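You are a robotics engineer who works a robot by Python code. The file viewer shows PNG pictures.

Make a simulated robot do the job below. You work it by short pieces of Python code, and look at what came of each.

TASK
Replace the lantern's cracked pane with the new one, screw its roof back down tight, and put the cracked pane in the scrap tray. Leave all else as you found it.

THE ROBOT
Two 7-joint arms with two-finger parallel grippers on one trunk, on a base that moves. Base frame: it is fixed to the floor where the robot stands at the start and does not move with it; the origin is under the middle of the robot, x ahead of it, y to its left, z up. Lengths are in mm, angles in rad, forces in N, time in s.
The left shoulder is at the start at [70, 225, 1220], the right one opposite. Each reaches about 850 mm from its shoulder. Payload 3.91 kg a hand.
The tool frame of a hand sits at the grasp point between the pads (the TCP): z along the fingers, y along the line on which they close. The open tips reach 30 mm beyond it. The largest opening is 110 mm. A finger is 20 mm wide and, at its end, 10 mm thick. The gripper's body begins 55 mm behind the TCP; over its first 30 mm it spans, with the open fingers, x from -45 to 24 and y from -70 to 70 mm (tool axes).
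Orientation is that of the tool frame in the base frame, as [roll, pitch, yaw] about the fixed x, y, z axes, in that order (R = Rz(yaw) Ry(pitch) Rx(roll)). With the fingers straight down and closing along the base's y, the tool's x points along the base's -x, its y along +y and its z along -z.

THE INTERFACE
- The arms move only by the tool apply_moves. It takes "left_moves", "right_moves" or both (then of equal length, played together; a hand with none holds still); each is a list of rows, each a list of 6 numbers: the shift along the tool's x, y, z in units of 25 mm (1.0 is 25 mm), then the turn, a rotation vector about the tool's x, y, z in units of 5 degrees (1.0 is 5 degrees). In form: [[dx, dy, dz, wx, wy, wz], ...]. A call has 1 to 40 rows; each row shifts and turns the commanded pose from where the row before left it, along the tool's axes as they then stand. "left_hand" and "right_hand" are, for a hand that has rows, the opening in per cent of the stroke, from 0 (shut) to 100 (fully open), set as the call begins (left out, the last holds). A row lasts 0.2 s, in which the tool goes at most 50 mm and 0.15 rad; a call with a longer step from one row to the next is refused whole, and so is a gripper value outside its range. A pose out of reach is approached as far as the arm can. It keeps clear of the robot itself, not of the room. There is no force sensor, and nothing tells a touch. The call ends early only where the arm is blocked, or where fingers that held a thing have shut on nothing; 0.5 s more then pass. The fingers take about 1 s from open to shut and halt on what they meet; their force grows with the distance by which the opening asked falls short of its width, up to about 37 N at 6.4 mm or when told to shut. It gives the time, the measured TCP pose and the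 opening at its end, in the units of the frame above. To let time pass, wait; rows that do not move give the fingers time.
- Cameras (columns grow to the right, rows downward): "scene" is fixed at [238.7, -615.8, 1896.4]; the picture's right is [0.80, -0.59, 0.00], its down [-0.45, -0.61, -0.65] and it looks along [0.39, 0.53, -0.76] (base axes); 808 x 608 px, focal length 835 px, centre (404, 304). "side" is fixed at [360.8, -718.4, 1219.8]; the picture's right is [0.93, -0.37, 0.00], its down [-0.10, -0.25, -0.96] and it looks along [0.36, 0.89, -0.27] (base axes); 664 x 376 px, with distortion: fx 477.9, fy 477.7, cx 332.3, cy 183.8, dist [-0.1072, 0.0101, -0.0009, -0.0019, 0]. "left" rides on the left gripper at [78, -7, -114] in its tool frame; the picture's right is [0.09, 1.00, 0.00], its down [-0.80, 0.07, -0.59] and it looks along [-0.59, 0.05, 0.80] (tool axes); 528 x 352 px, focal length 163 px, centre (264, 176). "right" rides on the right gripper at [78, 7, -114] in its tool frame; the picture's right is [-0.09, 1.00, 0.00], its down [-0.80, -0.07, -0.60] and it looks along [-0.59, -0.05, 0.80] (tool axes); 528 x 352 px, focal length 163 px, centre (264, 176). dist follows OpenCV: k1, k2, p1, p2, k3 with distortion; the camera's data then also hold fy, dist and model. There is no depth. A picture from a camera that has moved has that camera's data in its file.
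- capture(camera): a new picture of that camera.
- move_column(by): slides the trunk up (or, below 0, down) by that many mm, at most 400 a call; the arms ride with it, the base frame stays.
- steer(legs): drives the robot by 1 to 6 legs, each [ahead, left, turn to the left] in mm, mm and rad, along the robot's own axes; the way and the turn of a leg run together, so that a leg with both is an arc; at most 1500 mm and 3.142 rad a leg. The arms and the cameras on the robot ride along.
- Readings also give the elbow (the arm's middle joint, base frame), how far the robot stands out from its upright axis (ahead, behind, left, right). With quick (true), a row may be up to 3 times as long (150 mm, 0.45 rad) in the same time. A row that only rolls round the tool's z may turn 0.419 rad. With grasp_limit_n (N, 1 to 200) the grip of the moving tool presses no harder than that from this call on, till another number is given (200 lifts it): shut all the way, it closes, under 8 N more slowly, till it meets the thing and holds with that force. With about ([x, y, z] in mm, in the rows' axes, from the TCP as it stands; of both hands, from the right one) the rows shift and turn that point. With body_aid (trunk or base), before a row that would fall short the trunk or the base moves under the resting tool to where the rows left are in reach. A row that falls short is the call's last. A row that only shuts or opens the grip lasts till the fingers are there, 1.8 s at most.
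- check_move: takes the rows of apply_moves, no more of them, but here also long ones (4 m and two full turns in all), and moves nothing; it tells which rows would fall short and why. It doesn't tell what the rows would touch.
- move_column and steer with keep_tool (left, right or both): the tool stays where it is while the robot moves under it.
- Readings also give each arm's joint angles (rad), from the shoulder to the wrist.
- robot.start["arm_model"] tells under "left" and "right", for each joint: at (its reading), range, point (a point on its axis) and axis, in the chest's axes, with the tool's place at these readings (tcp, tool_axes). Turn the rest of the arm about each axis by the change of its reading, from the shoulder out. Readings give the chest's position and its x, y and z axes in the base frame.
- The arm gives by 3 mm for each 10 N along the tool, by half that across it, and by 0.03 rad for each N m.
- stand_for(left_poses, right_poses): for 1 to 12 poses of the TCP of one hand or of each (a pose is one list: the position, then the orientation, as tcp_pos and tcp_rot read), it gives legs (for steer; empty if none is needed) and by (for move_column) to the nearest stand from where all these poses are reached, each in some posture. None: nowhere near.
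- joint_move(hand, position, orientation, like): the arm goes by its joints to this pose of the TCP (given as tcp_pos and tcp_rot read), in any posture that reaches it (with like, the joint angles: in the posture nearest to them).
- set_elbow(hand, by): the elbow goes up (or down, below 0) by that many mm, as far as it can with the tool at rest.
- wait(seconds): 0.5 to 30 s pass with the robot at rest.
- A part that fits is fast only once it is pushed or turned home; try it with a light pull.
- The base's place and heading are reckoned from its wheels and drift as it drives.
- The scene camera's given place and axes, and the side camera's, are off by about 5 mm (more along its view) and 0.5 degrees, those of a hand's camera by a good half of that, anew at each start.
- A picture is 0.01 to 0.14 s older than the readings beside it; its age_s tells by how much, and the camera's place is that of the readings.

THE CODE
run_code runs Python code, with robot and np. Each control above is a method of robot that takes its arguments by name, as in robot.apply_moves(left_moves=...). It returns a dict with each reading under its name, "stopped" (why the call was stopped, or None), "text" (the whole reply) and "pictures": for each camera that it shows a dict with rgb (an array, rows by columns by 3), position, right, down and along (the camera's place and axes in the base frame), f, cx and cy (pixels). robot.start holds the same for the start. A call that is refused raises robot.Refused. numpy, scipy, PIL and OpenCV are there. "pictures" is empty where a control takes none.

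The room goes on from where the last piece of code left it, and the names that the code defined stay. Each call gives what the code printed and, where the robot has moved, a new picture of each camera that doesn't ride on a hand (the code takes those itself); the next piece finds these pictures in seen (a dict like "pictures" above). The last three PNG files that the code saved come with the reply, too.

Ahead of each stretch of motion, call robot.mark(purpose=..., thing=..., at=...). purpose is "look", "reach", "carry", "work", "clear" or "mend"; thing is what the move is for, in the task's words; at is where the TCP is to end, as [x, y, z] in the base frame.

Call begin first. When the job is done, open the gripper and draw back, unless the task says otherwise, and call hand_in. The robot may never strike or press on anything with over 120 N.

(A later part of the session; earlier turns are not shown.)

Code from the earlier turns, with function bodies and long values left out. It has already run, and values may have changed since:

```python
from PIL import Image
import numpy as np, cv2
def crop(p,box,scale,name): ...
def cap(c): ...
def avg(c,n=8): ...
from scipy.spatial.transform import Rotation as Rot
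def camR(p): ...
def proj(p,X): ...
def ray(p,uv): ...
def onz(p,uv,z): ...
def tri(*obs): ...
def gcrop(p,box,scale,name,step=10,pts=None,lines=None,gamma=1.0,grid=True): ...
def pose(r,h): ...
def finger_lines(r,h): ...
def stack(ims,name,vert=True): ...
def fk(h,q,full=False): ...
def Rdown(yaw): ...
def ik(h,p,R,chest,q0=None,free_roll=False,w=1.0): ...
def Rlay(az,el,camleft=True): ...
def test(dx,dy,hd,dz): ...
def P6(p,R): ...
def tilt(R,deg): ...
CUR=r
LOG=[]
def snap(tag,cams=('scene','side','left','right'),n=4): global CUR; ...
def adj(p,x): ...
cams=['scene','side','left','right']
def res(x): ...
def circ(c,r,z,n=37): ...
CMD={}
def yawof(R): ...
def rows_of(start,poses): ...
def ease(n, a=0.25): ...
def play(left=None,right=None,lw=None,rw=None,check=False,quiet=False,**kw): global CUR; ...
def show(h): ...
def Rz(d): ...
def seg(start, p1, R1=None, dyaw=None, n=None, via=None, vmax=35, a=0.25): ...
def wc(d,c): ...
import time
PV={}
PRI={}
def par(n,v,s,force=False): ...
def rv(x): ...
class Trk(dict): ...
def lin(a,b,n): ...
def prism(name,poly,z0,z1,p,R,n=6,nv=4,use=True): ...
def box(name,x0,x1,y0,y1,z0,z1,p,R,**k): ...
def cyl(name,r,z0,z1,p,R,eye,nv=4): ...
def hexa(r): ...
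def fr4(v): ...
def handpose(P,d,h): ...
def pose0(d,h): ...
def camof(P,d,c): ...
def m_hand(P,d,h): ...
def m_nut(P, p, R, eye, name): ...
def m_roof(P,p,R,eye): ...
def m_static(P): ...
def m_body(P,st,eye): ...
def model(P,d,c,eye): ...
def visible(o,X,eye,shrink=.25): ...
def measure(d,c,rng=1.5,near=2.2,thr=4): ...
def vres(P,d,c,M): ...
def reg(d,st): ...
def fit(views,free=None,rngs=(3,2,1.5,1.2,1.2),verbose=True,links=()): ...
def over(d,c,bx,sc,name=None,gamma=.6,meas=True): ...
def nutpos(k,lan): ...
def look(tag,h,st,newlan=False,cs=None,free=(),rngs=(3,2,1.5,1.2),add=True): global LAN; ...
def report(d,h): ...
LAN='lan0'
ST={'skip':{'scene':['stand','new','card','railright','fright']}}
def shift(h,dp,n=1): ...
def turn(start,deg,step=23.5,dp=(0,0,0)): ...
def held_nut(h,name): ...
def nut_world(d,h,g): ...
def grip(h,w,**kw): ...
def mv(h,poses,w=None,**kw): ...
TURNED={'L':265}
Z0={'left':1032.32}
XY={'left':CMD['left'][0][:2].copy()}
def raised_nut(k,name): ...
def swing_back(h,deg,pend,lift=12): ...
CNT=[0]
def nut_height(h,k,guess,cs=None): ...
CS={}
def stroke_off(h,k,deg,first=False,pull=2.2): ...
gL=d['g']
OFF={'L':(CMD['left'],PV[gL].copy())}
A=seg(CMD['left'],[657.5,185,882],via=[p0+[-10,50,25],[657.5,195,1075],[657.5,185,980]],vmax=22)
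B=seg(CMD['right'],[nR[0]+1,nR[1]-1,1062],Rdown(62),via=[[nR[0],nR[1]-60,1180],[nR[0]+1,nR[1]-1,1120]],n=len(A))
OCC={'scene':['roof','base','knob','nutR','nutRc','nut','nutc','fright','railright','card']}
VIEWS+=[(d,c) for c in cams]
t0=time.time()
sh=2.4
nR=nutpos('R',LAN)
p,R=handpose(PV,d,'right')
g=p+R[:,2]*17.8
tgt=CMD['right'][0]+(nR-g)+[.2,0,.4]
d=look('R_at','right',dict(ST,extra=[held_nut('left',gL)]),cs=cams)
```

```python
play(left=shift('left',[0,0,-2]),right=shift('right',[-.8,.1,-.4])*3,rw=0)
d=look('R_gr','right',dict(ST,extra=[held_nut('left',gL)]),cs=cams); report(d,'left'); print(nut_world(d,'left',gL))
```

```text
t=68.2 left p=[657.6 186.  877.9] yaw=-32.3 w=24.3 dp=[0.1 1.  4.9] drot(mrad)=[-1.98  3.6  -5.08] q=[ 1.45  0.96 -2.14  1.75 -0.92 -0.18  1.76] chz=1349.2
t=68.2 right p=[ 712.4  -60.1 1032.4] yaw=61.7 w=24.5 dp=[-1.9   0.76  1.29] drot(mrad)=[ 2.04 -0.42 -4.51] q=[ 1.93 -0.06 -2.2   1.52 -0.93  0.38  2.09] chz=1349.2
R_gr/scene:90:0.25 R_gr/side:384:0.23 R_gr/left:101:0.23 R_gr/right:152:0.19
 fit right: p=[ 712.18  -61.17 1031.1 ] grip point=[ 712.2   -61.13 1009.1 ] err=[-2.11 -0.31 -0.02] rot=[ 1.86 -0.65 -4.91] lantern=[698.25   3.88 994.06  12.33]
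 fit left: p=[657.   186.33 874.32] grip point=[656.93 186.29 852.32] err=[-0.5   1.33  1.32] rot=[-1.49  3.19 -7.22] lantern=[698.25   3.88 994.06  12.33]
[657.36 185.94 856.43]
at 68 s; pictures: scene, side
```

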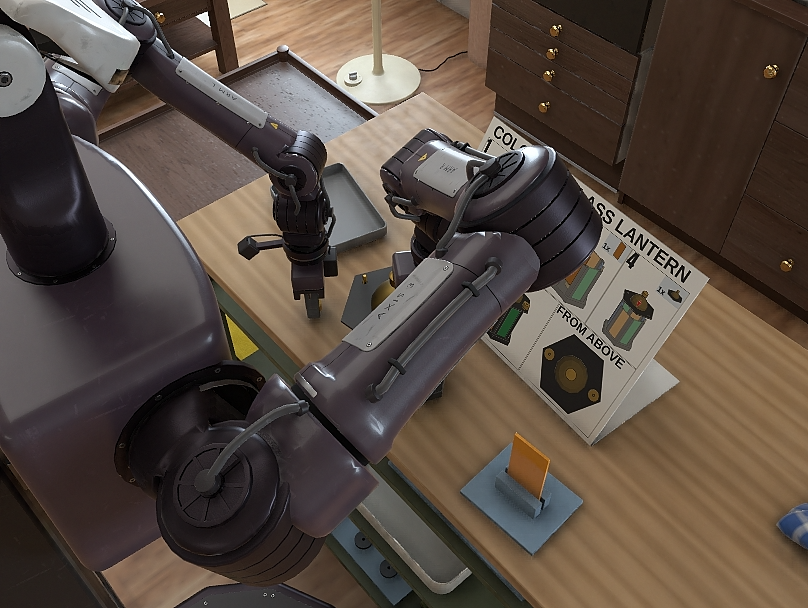

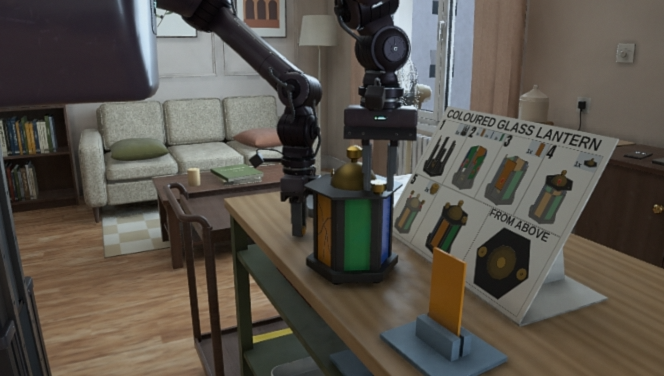

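```python
PUT={'L':CMD['left']}; TABLE=837.2
robot.mark(purpose='clear',thing='left roof nut',at=[640,205,1070])
play(left=shift('left',[0,0,1]),lw=40); 
if CUR['left_width']<36: grip('left',40)
def table_nut(name):
    def f(P,d,eye): return m_nut(P,P[name],np.eye(3),eye,'tnut')
    return f
par('tL',[657.4,185.9,856.4],[3,3,.5])
d=look('L_rel','left',dict(ST,extra=[table_nut('tL')]),free=['tL']); print(PV['tL'])
p0=CMD['left'][0]
A=seg(CMD['left'],[640,205,1070],via=[p0+[0,0,80],p0+[0,0,120]],vmax=25)
m=len(A); fr=np.r_[np.zeros(3),ease(m-3)]; A=[(a[0],Rz(-45.5*f)@a[1]) for a,f in zip(A,fr)]
play(left=A)
robot.mark(purpose='work',thing='unscrew right roof nut',at=[712,-61,1035])
XY['right']=CMD['right'][0][:2].copy(); Z0['right']=CMD['right'][0][2]; CS['right']=('side','right')
mv('right',turn(CMD['right'],45,step=15,dp=[0,0,.15]))
par('gR1',[0,0,17.8],[1.5,1.5,.7])
d=look('R_t1','right',dict(ST,nutR=0,extra=[held_nut('right','gR1'),table_nut('tL')]),newlan=True,free=['gR1','tL']); print(PV['tL'],PV['gR1'])
```

```text
t=68.9 left p=[656.9 184.6 875.4] yaw=-32.4 w=40.3 dp=[-0.6 -0.4  1.4] drot(mrad)=[-0.28  2.54 -7.09] q=[ 1.44  0.96 -2.14  1.75 -0.92 -0.18  1.76] chz=1350.3
L_rel/scene:91:0.15 L_rel/side:376:0.23 L_rel/left:127:0.23
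 fit left: p=[657.48 185.86 873.24] grip point=[657.41 185.84 851.24] err=[-0.02  0.86 -0.76] rot=[-0.86  3.15 -7.82] lantern=[698.25   3.88 994.06  12.33]
[657.29 185.91 856.77]
t=71.5 left p=[ 638.7  207.  1072.8] yaw=-77.8 w=40.3 dp=[-1.3  2.   2.8] drot(mrad)=[-5.23  0.49 -4.97] q=[ 1.97  1.25 -2.05  2.12 -1.41  0.05  1.07] chz=1346.0
t=72.5 right p=[ 712.3  -60.1 1032.5] yaw=106.9 w=24.4 dp=[-2.    0.76  1.24] drot(mrad)=[-0.78 -0.86 -0.91] q=[ 1.97 -0.09 -2.24  1.54 -0.87  0.41  1.33] chz=1349.6
R_t1/scene:173:0.15 R_t1/side:462:0.17 R_t1/right:115:0.19
 fit right: p=[ 712.74  -60.42 1031.02] grip point=[ 712.71  -60.46 1009.02] err=[-1.56  0.44 -0.24] rot=[-1.88  1.15 -1.24] lantern=[698.42   3.87 994.03  12.79]
[656.87 185.55 856.15] [-0.38 -0.03 17.81]
at 72 s; pictures: scene, side
```

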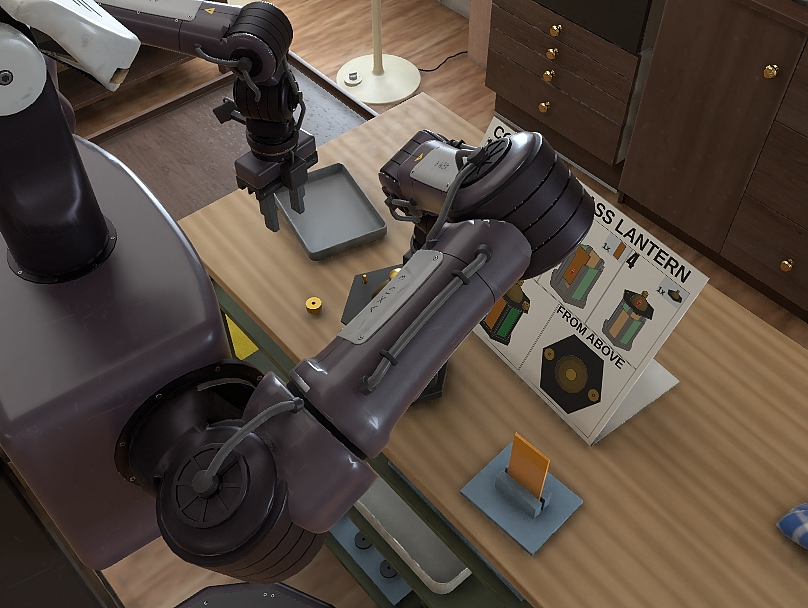

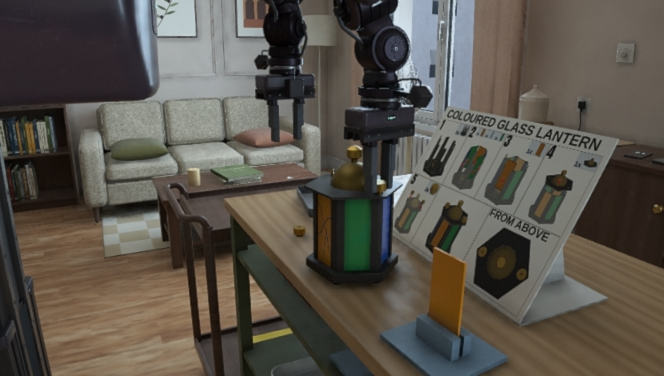

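```python
mv('right',turn(CMD['right'],220,dp=[0,0,.7])); TURNED['R']=265
def stroke_off(h,k,deg,first=False,pull=2.2):
    z=TURNED[k]/360
    if not first:
        grip(h,33,quiet=True); swing_back(h,-deg,[*XY[h],Z0[h]+z],lift=max(4,12-z))
        assert not CUR['stopped']
    grip(h,0,quiet=True); assert 23<CUR[h+'_width']<26.5,CUR['text']
    mv(h,turn(CMD[h],deg,dp=[0,0,pull]),quiet=True); TURNED[k]+=deg
    CNT[0]+=1; g=f'g{CNT[0]}'; par(g,[0,0,17.8],[1.5,1.5,.7])
    d=look(f'{k}_s{CNT[0]}',h,dict(ST,**{'nut'+k:0},extra=[held_nut(h,g)]),free=[g],add=False,cs=CS.get(h),newlan=True)
    e=nut_world(d,h,g)-nutpos(k,LAN); d['g']=g; d['excess']=e[2]-TURNED[k]/360
    print(' turned',TURNED[k],'w',CUR[h+'_width'],'in hand',PV[g],'nut',e,'excess',round(d['excess'],2))
    return d
if not CUR['stopped']:
    d=look('R_t2','right',dict(ST,nutR=0,extra=[held_nut('right','gR1'),table_nut('tL')]),newlan=True,free=['gR1']); print(nut_world(d,'right','gR1')-nutpos('R',LAN))
    for i in range(4):
        d=stroke_off('right','R',265,pull=1.2 if i<2 else 2.0)
        if abs(d['excess'])>.9 or CUR['stopped']: break
stack([over(d,'right',(190,100,340,210),6,None),over(d,'side',(320,110,430,205),8,None,meas=False)],'b.png')
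```

```text
t=75.0 right p=[ 712.2  -61.3 1032.5] yaw=-33.0 w=24.4 dp=[-2.1  -0.44  0.54] drot(mrad)=[-1.04 -0.52  0.37] q=[ 2.02 -0.12 -2.31  1.55 -0.78  0.45 -2.45] chz=1348.9
R_t2/scene:172:0.15 R_t2/side:386:0.17 R_t2/right:205:0.11
 fit right: p=[ 712.32  -60.91 1031.86] grip point=[ 712.29  -60.87 1009.86] err=[-1.97 -0.05 -0.11] rot=[1.58 1.5  0.56] lantern=[698.27   3.81 994.02  12.47]
[-0.07 -0.12  0.82]
R_s7/side:350:0.17 R_s7/right:209:0.19
 fit right: p=[ 712.15  -60.68 1032.33] grip point=[ 712.15  -60.64 1010.33] err=[-2.15  0.17 -0.72] rot=[ 1.81 -0.29 -2.94] lantern=[698.4    3.87 994.04  12.39]
 turned 530 w 25.2 in hand [-0.41 -0.2  17.53] nut [-0.25 -0.16  1.51] excess 0.04
R_s8/side:346:0.17 R_s8/right:206:0.11
 fit right: p=[ 712.14  -60.86 1032.98] grip point=[ 712.19  -60.86 1010.98] err=[-2.16  0.   -0.81] rot=[-0.21 -2.53  0.34] lantern=[698.2    3.78 994.04  12.47]
 turned 795 w 24.1 in hand [-0.31 -0.12 17.58] nut [-0.14 -0.18  2.1 ] excess -0.11
R_s9/side:352:0.17 R_s9/right:206:0.11
 fit right: p=[ 712.19  -60.69 1034.35] grip point=[ 712.15  -60.65 1012.35] err=[-2.1   0.16 -0.98] rot=[ 1.78  2.05 -1.97] lantern=[698.34   3.86 994.04  12.44]
 turned 1060 w 24.6 in hand [-0.49 -0.27 17.95] nut [-0.2  -0.28  3.09] excess 0.15
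R_s10/side:345:0.17 R_s10/right:209:0.11
 fit right: p=[ 712.2   -60.93 1035.78] grip point=[ 712.24  -60.91 1013.78] err=[-2.1  -0.08 -0.28] rot=[ 1.29 -1.89 -6.37] lantern=[698.27   3.76 994.04  12.45]
 turned 1325 w 24.5 in hand [-0.2  -0.13 18.63] nut [-0.23 -0.15  3.85] excess 0.17
at 106 s; pictures: scene, side, b.png
```

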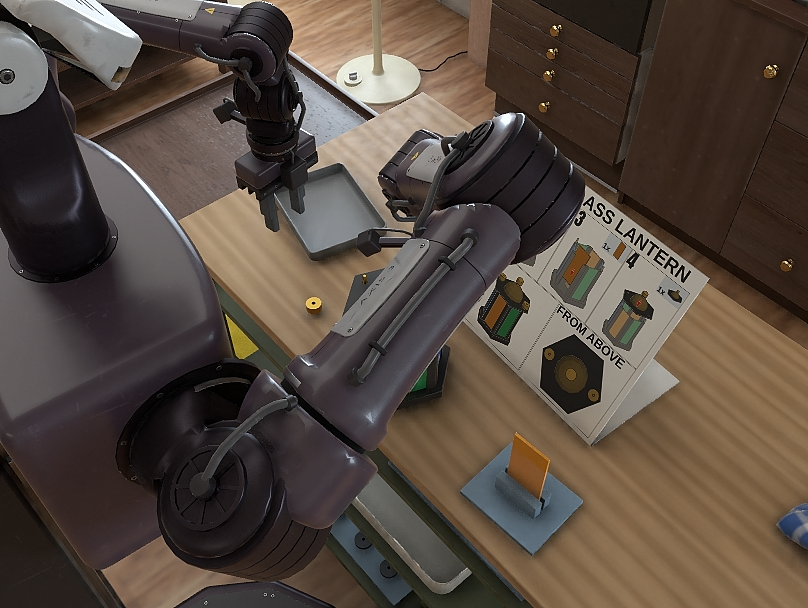

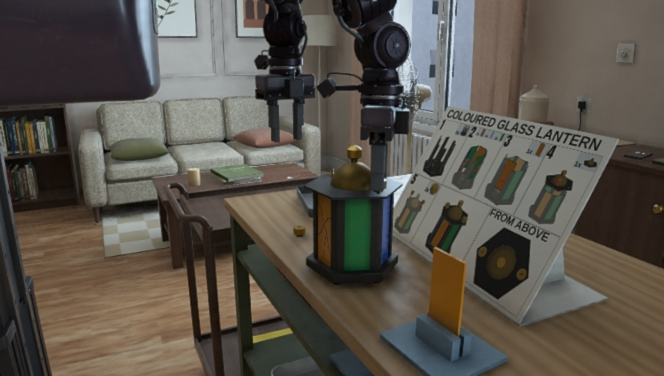

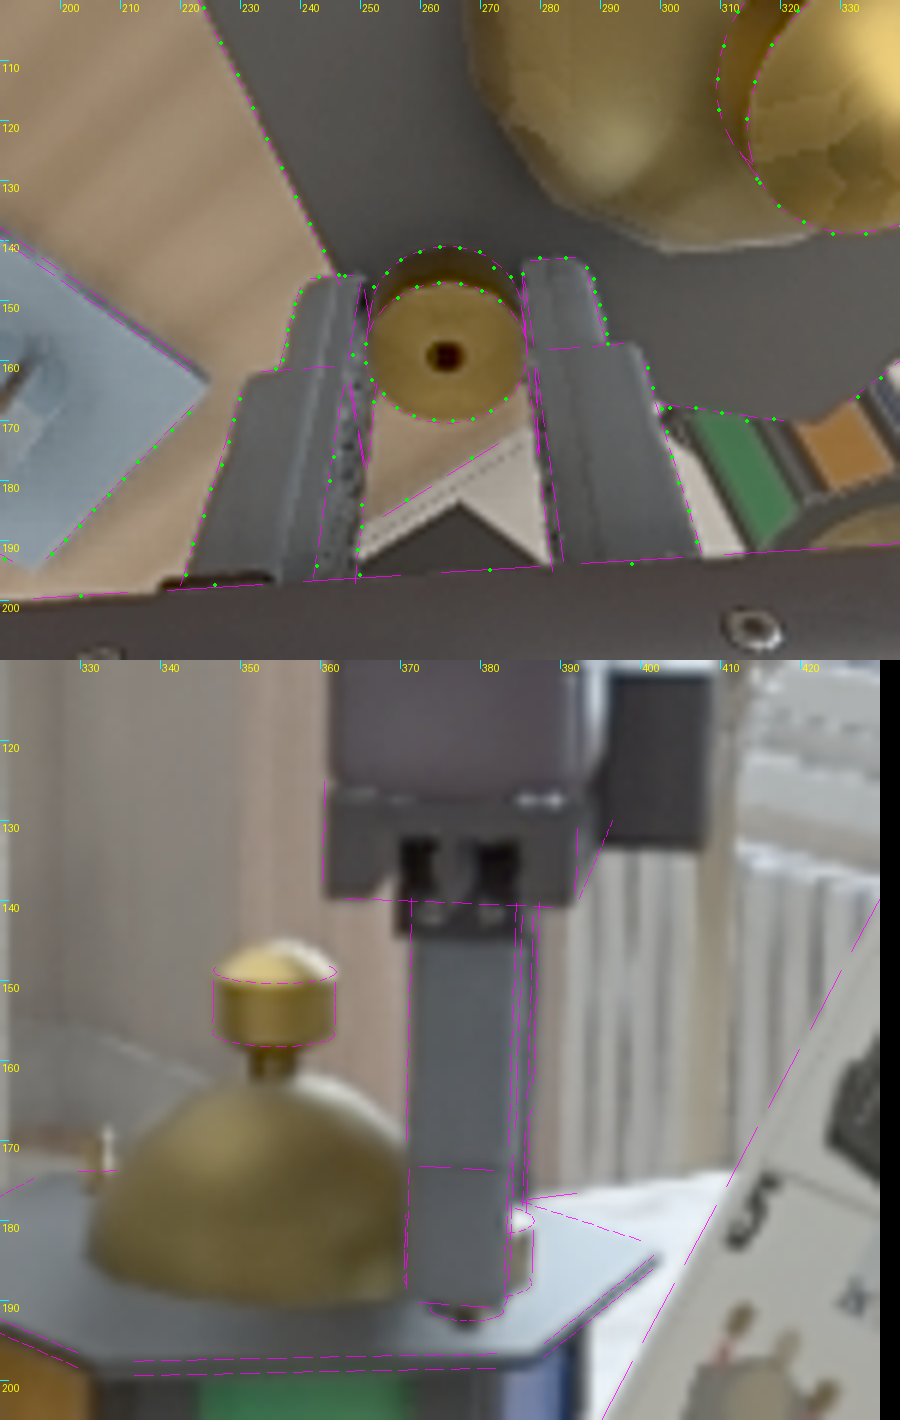

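```python
d=stroke_off('right','R',265,pull=2.6)
```

```text
R_s11/side:349:0.17 R_s11/right:209:0.11
 fit right: p=[ 711.42  -60.57 1037.89] grip point=[ 711.4   -60.55 1015.89] err=[-2.88  0.29  0.49] rot=[ 0.94  0.8  -8.3 ] lantern=[698.32   3.76 994.02  12.36]
 turned 1590 w 24.1 in hand [-0.65  0.1  18.84] nut [-0.51  0.17  5.77] excess 1.35
at 114 s; pictures: scene, side
```

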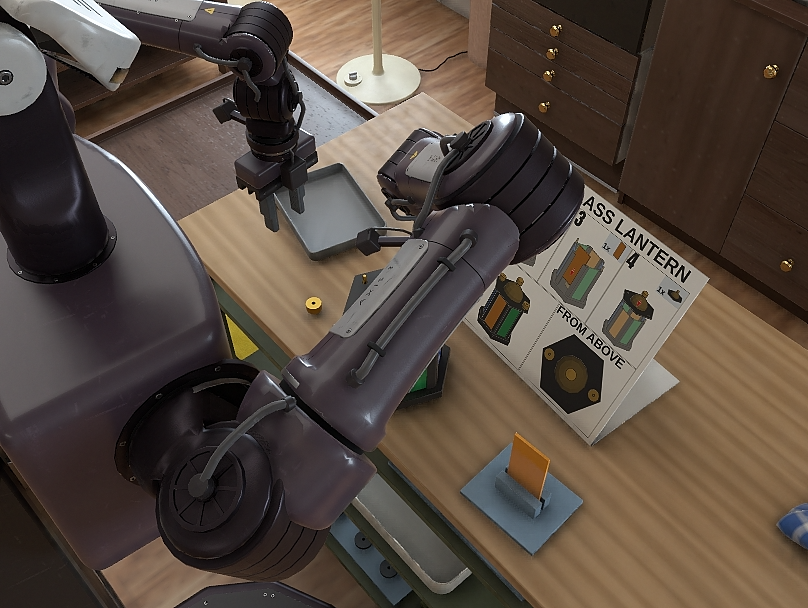

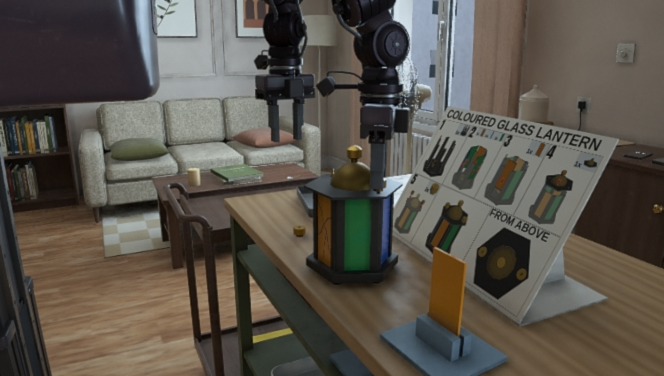

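```python
gR=d['g']; OFF['R']=(CMD['right'],PV[gR].copy())
robot.mark(purpose='carry',thing='right roof nut',at=[670,-158,875])
mv('right',seg(CMD['right'],CMD['right'][0]+[0.3,0,20],n=4))
ST['nutR']=0
d=look('R_up','right',dict(ST,extra=[held_nut('right',gR)]),newlan=True,free=[gR],cs=CS['right'])
print(PV[gR],nut_world(d,'right',gR)-nutpos('R',LAN))
stack([gcrop(d['right'],(220,20,400,180),6,None,gamma=.6,grid=False),gcrop(d['side'],(335,150,410,205),13,None,gamma=.6,grid=False)],'b.png')
# top-down rectified view of the knob
def ortho(d,c,cen,half,z,sc=20,yaw=0,gamma=.6):
    q=camof(PV,d,c); a=np.arange(-half,half,1/sc)+.5/sc; U,V=np.meshgrid(a,a)
    X=np.c_[-V.ravel(),-U.ravel(),0*U.ravel()]@Rz(yaw).T+[cen[0],cen[1],z]; uv=proj(q,X).reshape(len(a),len(a),2).astype(np.float32)-.5
    im=cv2.remap(q['rgb'],uv[...,0],uv[...,1],cv2.INTER_CUBIC); return Image.fromarray((255*(im/255.)**gamma).astype(np.uint8))
dd={x['tag']:x for x in LOG}
stack([ortho(dd[t],c,PV[LAN],18,PV[LAN][2]+62.5,sc=12,yaw=PV[LAN][3]) for t,c in(('R_up','right'),('R_t2','right'),('L_t1','left'))],'a.png',vert=False)
```

```text
t=115.3 right p=[ 712.3  -59.7 1059.3] yaw=-33.6 w=24.1 dp=[-2.3   1.16  1.91] drot(mrad)=[-1.33  0.87 -9.63] q=[ 2.07 -0.1  -2.28  1.57 -0.81  0.49 -2.44] chz=1349.2
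R_up/side:353:0.13 R_up/right:201:0.19
 fit right: p=[ 712.59  -60.44 1058.36] grip point=[ 712.56  -60.44 1036.36] err=[-2.01  0.41  0.97] rot=[ 0.36  1.23 -9.29] lantern=[698.3    3.72 994.02  12.43]
[-0.77 -0.09 19.21] [ 0.59  0.08 25.87]
at 115 s; pictures: scene, side, b.png, a.png
```

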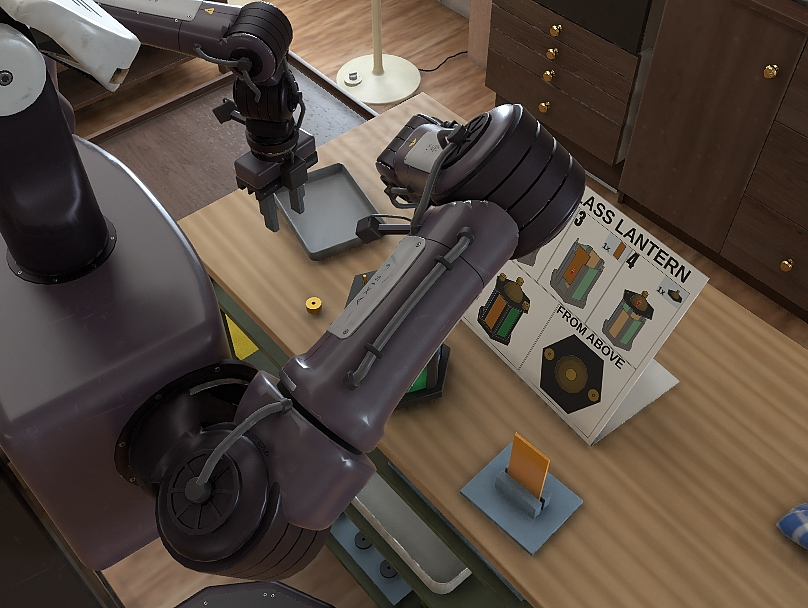

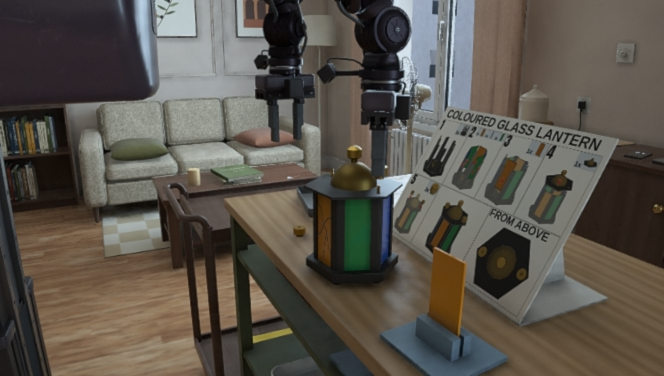

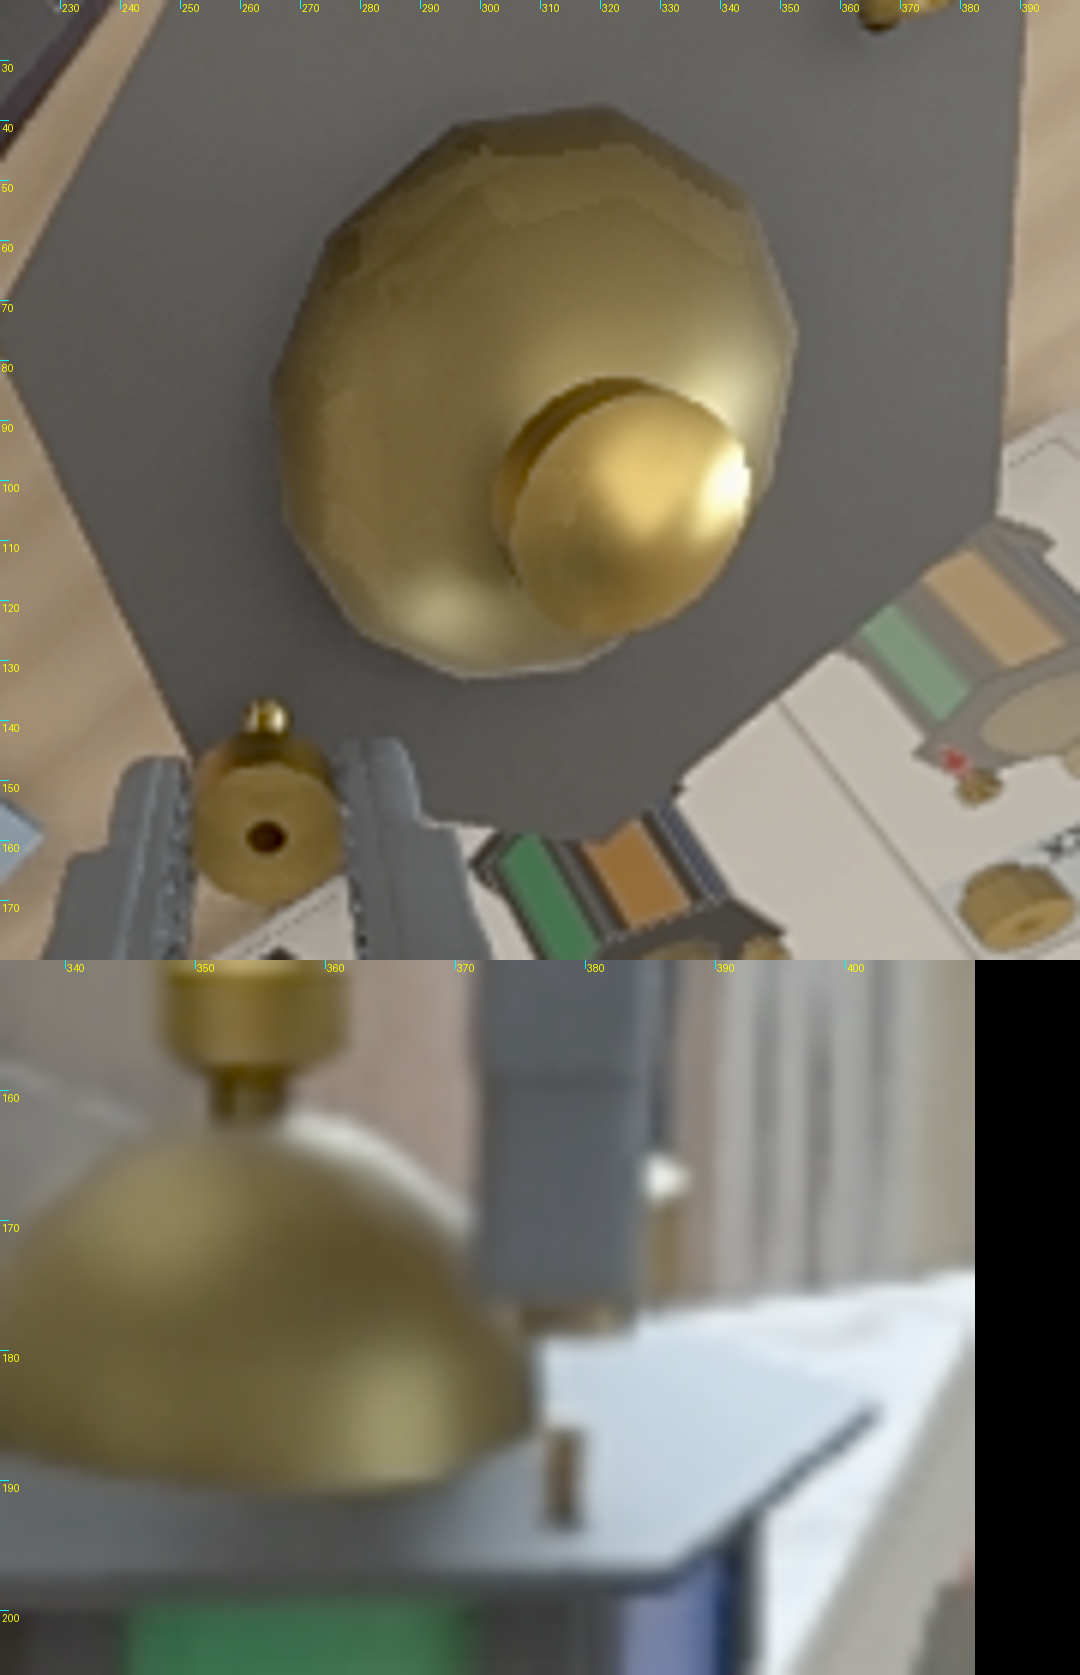

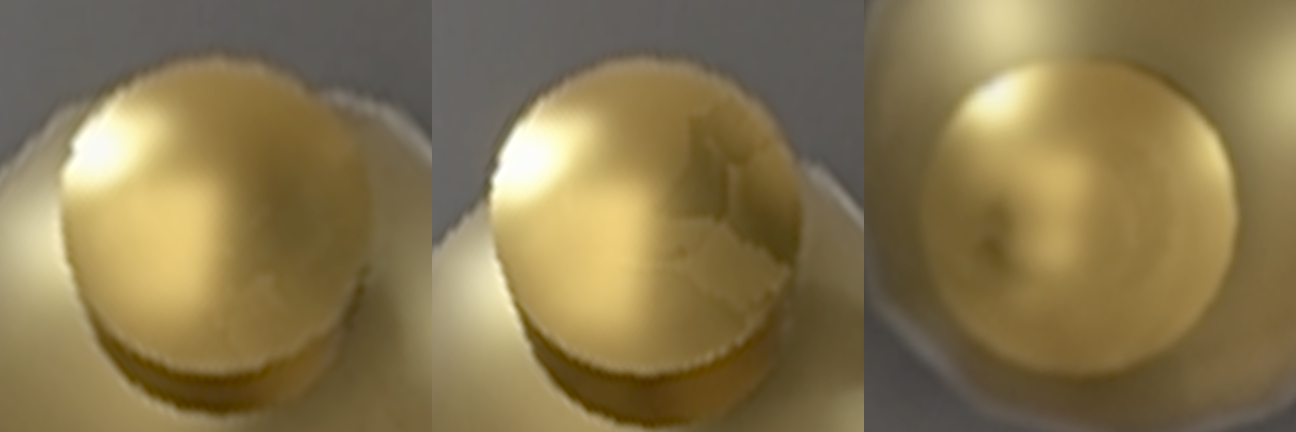

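```python
p0=CMD['right'][0]; e=np.array([672,-158,874.6])
A=seg(CMD['right'],e+[0,0,3],via=[p0+[-10,-50,20],[670,-175,1075],[672,-158,1000]],vmax=22,a=.3); A+=[(e,A[-1][1])]
print(np.array([a[0] for a in A])[5:12])
mv('right',A)
d=look('R_put','right',dict(ST,extra=[held_nut('right',gR)]),cs=CS['right'],free=[gR]); print(nut_world(d,'right',gR),PV[gR])
```

```text
[[ 692.35 -126.   1062.29]
 [ 684.68 -141.71 1050.41]
 [ 679.14 -151.48 1032.42]
 [ 675.78 -156.41 1011.98]
 [ 673.85 -158.55  990.87]
 [ 672.79 -159.22  969.58]
 [ 672.26 -159.13  948.27]]
t=119.2 right p=[ 668.7 -155.2  878.3] yaw=-33.6 w=24.1 dp=[-3.3  2.8  3.7] drot(mrad)=[-0.34  0.22 -9.63] q=[ 1.65  0.09 -2.44  1.61 -0.71  0.04 -2.62] chz=1349.8
R_put/side:315:0.17 R_put/right:116:0.21
 fit right: p=[ 668.96 -157.04  876.47] grip point=[ 668.95 -157.02  854.47] err=[-3.04  0.96  1.87] rot=[  1.01   0.59 -11.65] lantern=[698.3    3.72 994.02  12.43]
[ 669.64 -157.5   857.44] [-0.83 -0.01 19.03]
at 119 s; pictures: scene, side
```

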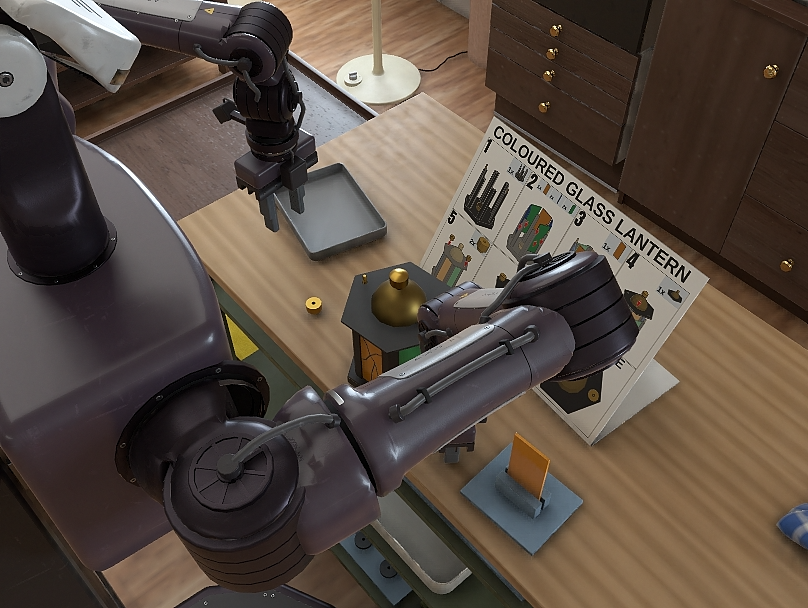

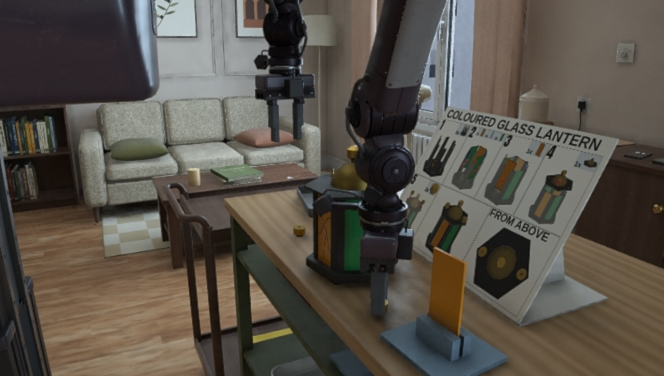

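```python
PUT['R']=CMD['right']
robot.mark(purpose='clear',thing='right roof nut',at=[672,-158,875])
grip('right',40)
par('tR',[669.6,-157.5,856.8],[3,3,.5])
d=look('R_rel','right',dict(ST,extra=[table_nut('tR')]),free=['tR'],cs=CS['right']); print(PV['tR'])
robot.mark(purpose='reach',thing="lantern's roof (by its knob)",at=[698,4,1069])
p0,R0=CMD['right']
A=seg(CMD['right'],[700.5,3.5,1102],via=[[672,-158,1080],[672,-160,1180],[700,-10,1170]],n=24,a=.2)
m=len(A); fr=np.r_[np.zeros(4),ease(m-4,.15)]; A=[(a[0],Rz(-134.6*f)@a[1]) for a,f in zip(A,fr)]
print(np.array([np.r_[a[0],yawof(a[1])] for a in A]))
r=play(right=A,check=True)
```

```text
t=120.0 right p=[ 670.  -157.2  874.4] yaw=-33.6 w=39.9 dp=[-2.   0.8 -0.2] drot(mrad)=[-0.23  2.55 -9.63] q=[ 1.65  0.08 -2.44  1.6  -0.71  0.05 -2.62] chz=1349.0
R_rel/side:327:0.17 R_rel/right:142:0.21
 fit right: p=[ 669.96 -157.6   872.72] grip point=[ 669.95 -157.56  850.72] err=[-2.04  0.4  -1.88] rot=[  1.88   0.47 -12.56] lantern=[698.3    3.72 994.02  12.43]
[ 669.26 -158.05  856.47]
[[ 672.   -158.    876.8   -33.  ]
 [ 672.   -158.    883.41  -33.  ]
 [ 672.   -158.    894.43  -33.  ]
 [ 672.01 -157.97  909.86  -33.  ]
 [ 672.04 -157.85  929.69  -34.32]
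 [ 672.11 -157.54  950.85  -38.28]
 [ 672.23 -156.93  971.99  -44.88]
 [ 672.44 -155.87  993.12  -52.79]
 [ 672.77 -154.2  1014.21  -60.71]
 [ 673.27 -151.66 1035.2   -68.63]
 [ 673.99 -147.92 1056.01  -76.55]
 [ 675.01 -142.55 1076.44  -84.46]
 [ 676.44 -134.95 1096.11  -92.38]
 [ 678.42 -124.38 1114.3  -100.3 ]
 [ 681.04 -110.25 1129.75 -108.22]
 [ 684.27  -92.64 1140.88 -116.14]
 [ 687.9   -72.65 1146.53 -124.05]
 [ 691.6   -51.89 1146.49 -131.97]
 [ 695.09  -31.81 1141.02 -139.89]
 [ 697.91  -14.97 1131.05 -147.81]
 [ 699.55   -4.42 1119.99 -155.72]
 [ 700.27    0.93 1110.41 -162.32]
 [ 700.47    3.01 1104.15 -166.28]
 [ 700.5     3.5  1102.   -167.6 ]]
every row is in reach
at 120 s; pictures: scene, side
```

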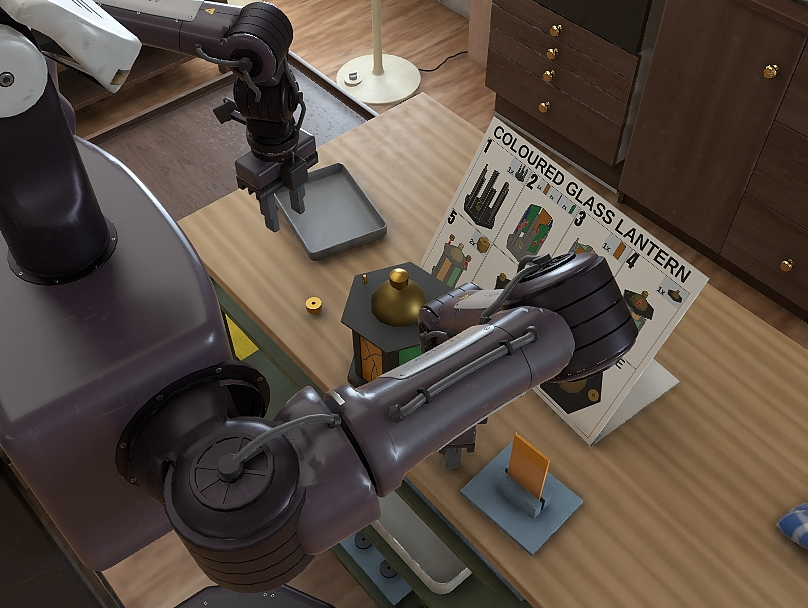

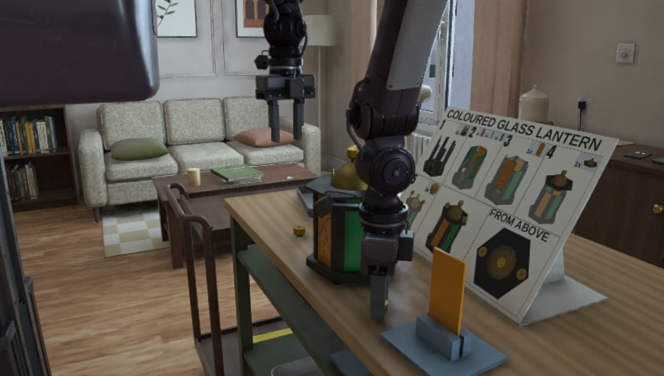

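```python
mv('right',A)
d=look('K_hover','right',dict(ST,extra=[table_nut('tR'),table_nut('tL')]),free=['tR'],cs=CS['right'],newlan=True); print(PV['tR'])
stack([over(d,'right',(160,60,380,210),5,None),over(d,'side',(290,80,420,205),6,None,meas=False)],'b.png')
```

```text
t=125.3 right p=[ 698.3    2.7 1103.4] yaw=-167.9 w=39.9 dp=[-2.2 -0.8  1.4] drot(mrad)=[-3.17  2.38 -5.42] q=[ 1.9  -0.15 -1.91  1.37 -1.26  0.4  -0.26] chz=1349.2
K_hover/side:510:0.17 K_hover/right:315:0.19
 fit right: p=[ 698.84    3.95 1102.76] grip point=[ 698.83    3.82 1080.77] err=[-1.66  0.45  0.76] rot=[-6.11  0.07 -6.28] lantern=[698.4    3.69 994.06  12.54]
[ 669.11 -158.45  856.6 ]
at 125 s; pictures: scene, side, b.png
```

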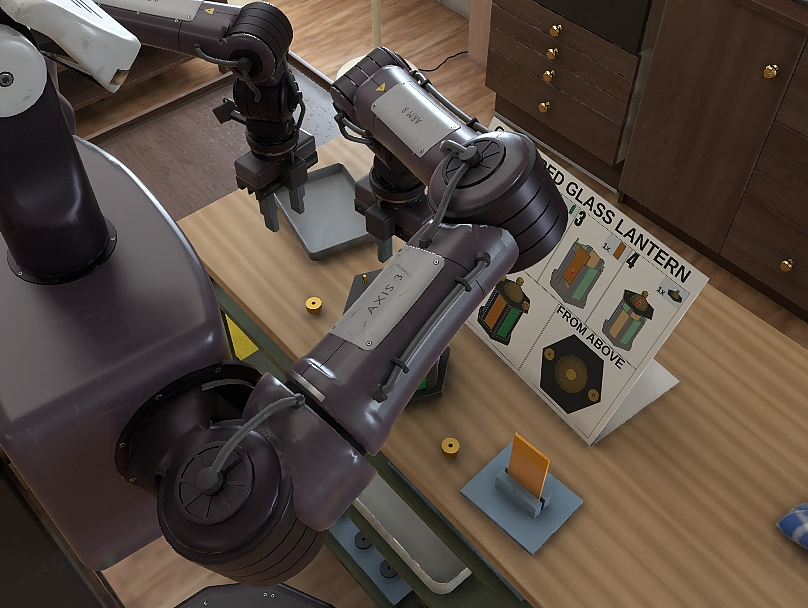

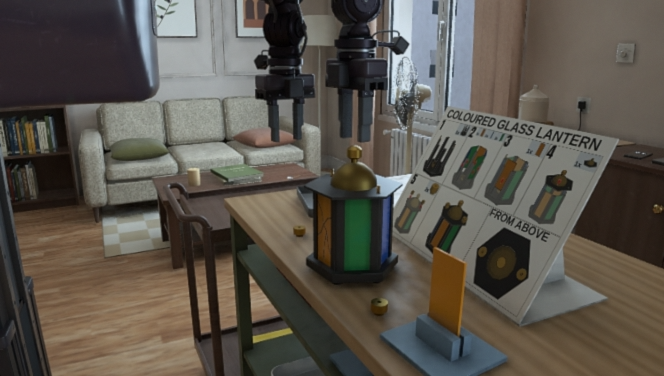

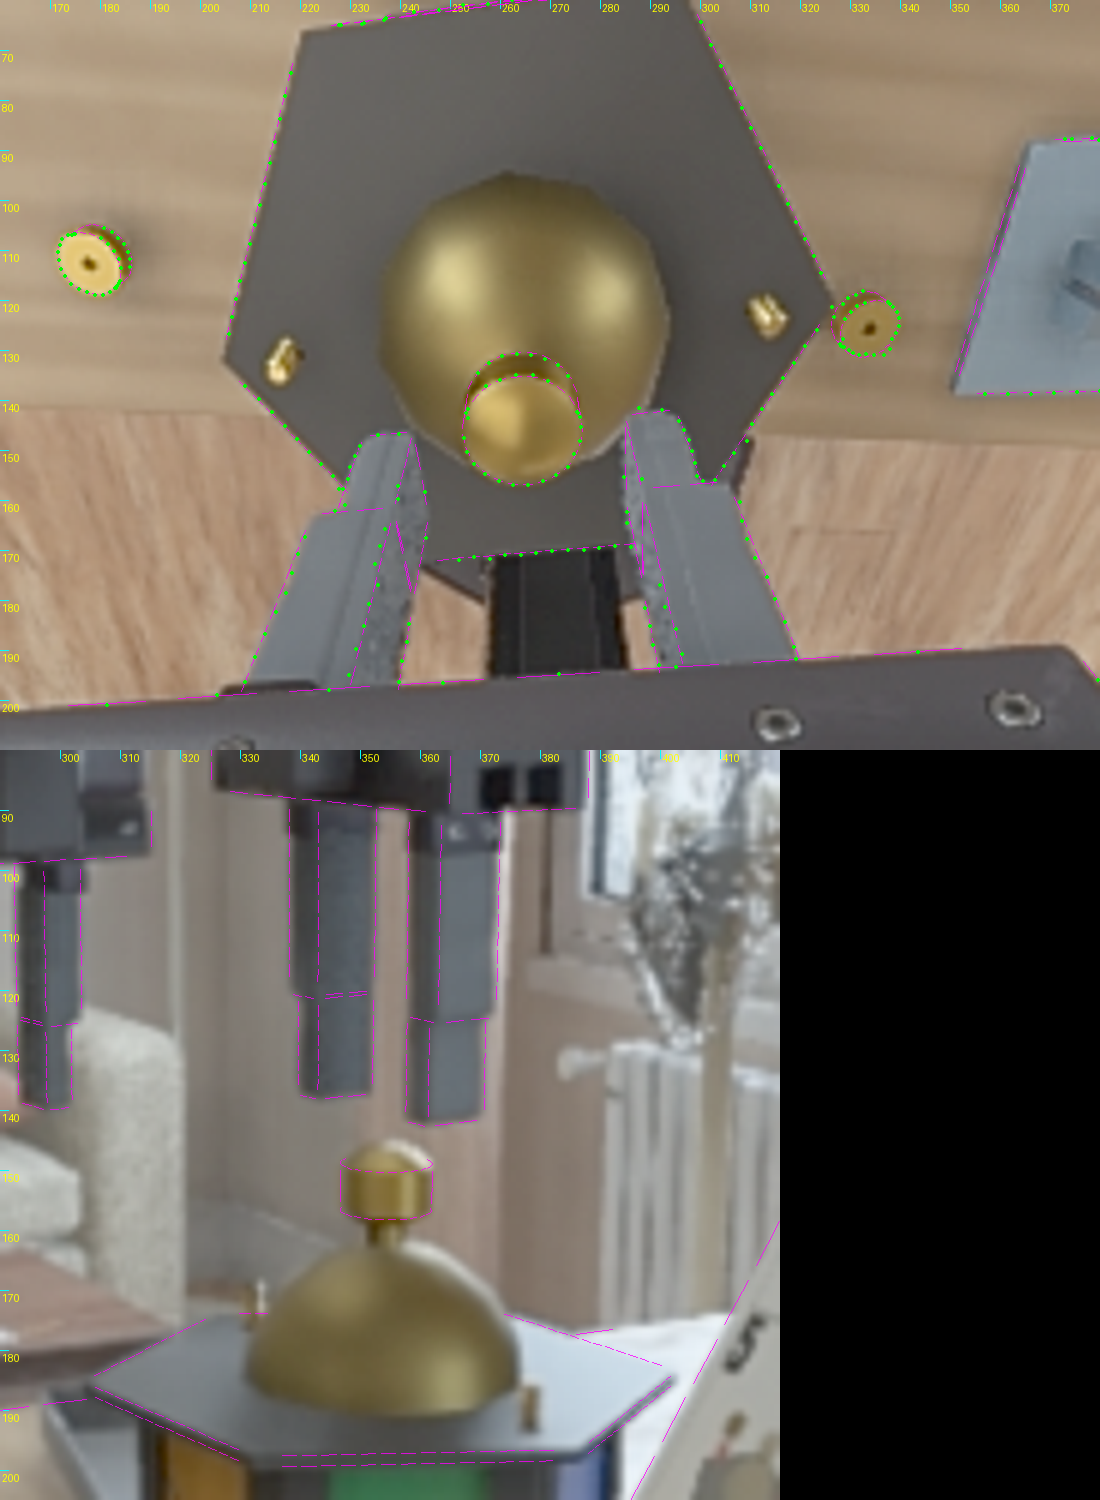

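```python
p0,R0=CMD['right']
mv('right',seg(CMD['right'],[700.1,3.3,1068],rv([5,0,0])@R0,n=5))
d=look('K_at','right',dict(ST,extra=[table_nut('tR'),table_nut('tL')]),cs=CS['right'])
p,R=handpose(PV,d,'right'); e=PV[LAN][:2]-(p+R[:,2]*19)[:2]; print(e)
mv('right',shift('right',[*np.clip(e,-1,1),0])*3,w=0)
d=look('K_gr','right',dict(ST,extra=[table_nut('tR'),table_nut('tL')]),cs=CS['right'],newlan=True)
SEAT=CMD['right']
```

```text
t=126.5 right p=[ 698.9    3.8 1068.3] yaw=-168.0 w=39.9 dp=[-1.2  0.5  0.3] drot(mrad)=[-3.02 -1.6  -7.42] q=[ 1.84 -0.16 -1.95  1.36 -1.21  0.34 -0.26] chz=1349.2
K_at/side:486:0.17 K_at/right:302:0.19
 fit right: p=[ 699.44    3.77 1068.36] grip point=[ 699.54    3.78 1046.36] err=[-0.66  0.47  0.36] rot=[-4.79 -4.78 -5.65] lantern=[698.4    3.69 994.06  12.54]
[-1.13 -0.09]
t=127.2 right p=[ 698.9    4.7 1069.2] yaw=-168.0 w=25.1 dp=[-0.2   1.49  1.2 ] drot(mrad)=[-3.44  0.35 -7.42] q=[ 1.84 -0.16 -1.94  1.36 -1.21  0.34 -0.25] chz=1349.1
K_gr/side:471:0.17 K_gr/right:282:0.11
 fit right: p=[ 698.25    4.19 1068.57] grip point=[ 698.31    4.17 1046.57] err=[-0.85  0.98  0.57] rot=[-5.9  -2.87 -4.79] lantern=[698.28   4.11 994.06  12.39]
at 127 s; pictures: scene, side
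```

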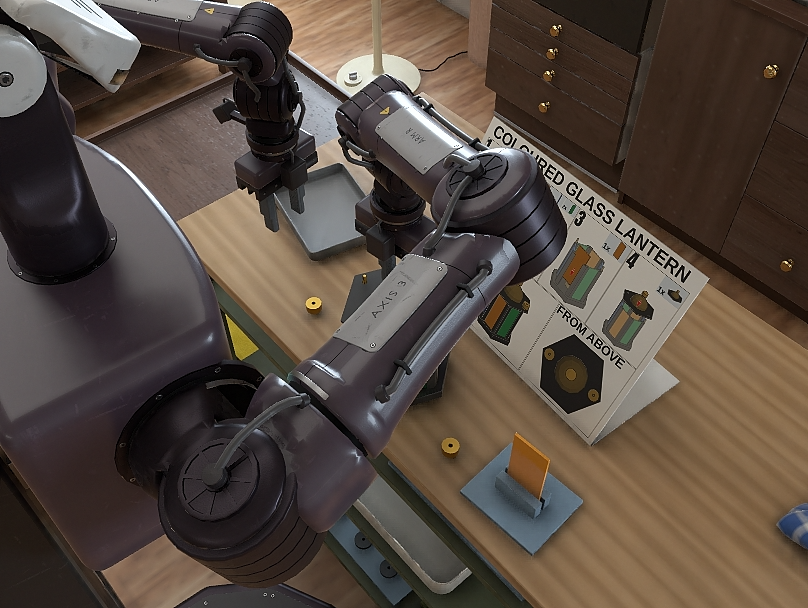

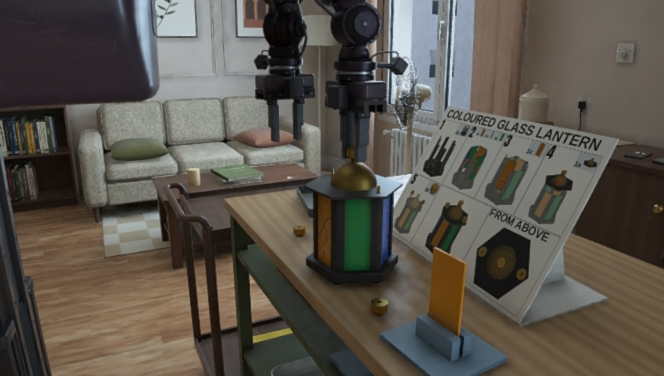

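```python
def held_roof(name):
    def f(P,d,eye):
        p,R=handpose(P,d,'right'); x=P[name]; return m_roof(P,p+R@x[:3],R@rv(x[3:])@np.diag([1.,-1,-1]),eye)
    return f
def roof_world(d,name):
    p,R=handpose(PV,d,'right'); x=PV[name]; return p+R@x[:3],R@rv(x[3:])@np.diag([1.,-1,-1])
p,R=handpose(PV,d,'right'); pl,Rl=fr4(PV[LAN])
par('rf0',np.r_[R.T@(pl-p),Rot.from_matrix(R.T@Rl@np.diag([1.,-1,-1])).as_rotvec()*1e3],[1,1,1,20,20,20]); print(PV['rf0']); RF_SEAT=PV['rf0'].copy()
robot.mark(purpose='carry',thing="lantern's roof",at=[720,-520,1130])
mv('right',seg(CMD['right'],CMD['right'][0]+[0,0,20],n=7))
ST['roof']=0
d=look('K_up','right',dict(ST,extra=[table_nut('tR'),table_nut('tL'),held_roof('rf0')]),cs=CS['right'],free=['rf0']); print(PV['rf0'])
pr,Rr=roof_world(d,'rf0'); print(pr,Rot.from_matrix(Rr).as_euler('xyz',degrees=True))
stack([over(d,'right',(160,60,380,210),5,None),over(d,'side',(290,110,420,290),6,None,meas=False)],'b.png')
```

```text
[-0.18 -0.03 74.51  1.5  -2.62 -4.69]
t=129.0 right p=[ 696.2    4.  1089.6] yaw=-167.9 w=25.0 dp=[-2.9   0.79  1.6 ] drot(mrad)=[-3.44  0.35 -5.42] q=[ 1.87 -0.15 -1.92  1.37 -1.24  0.36 -0.26] chz=1349.1
K_up/side:482:0.17 K_up/right:270:0.11
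 fit right: p=[ 698.1     4.08 1089.18] grip point=[ 698.18    4.08 1067.18] err=[-1.    0.87  1.18] rot=[-4.71 -4.06 -4.63] lantern=[698.28   4.11 994.06  12.39]
[-0.21 -0.04 74.47  0.41 -4.41 -4.43]
[ 698.18    4.09 1014.71] [-0.01  0.02 12.39]
at 129 s; pictures: scene, side, b.png
```

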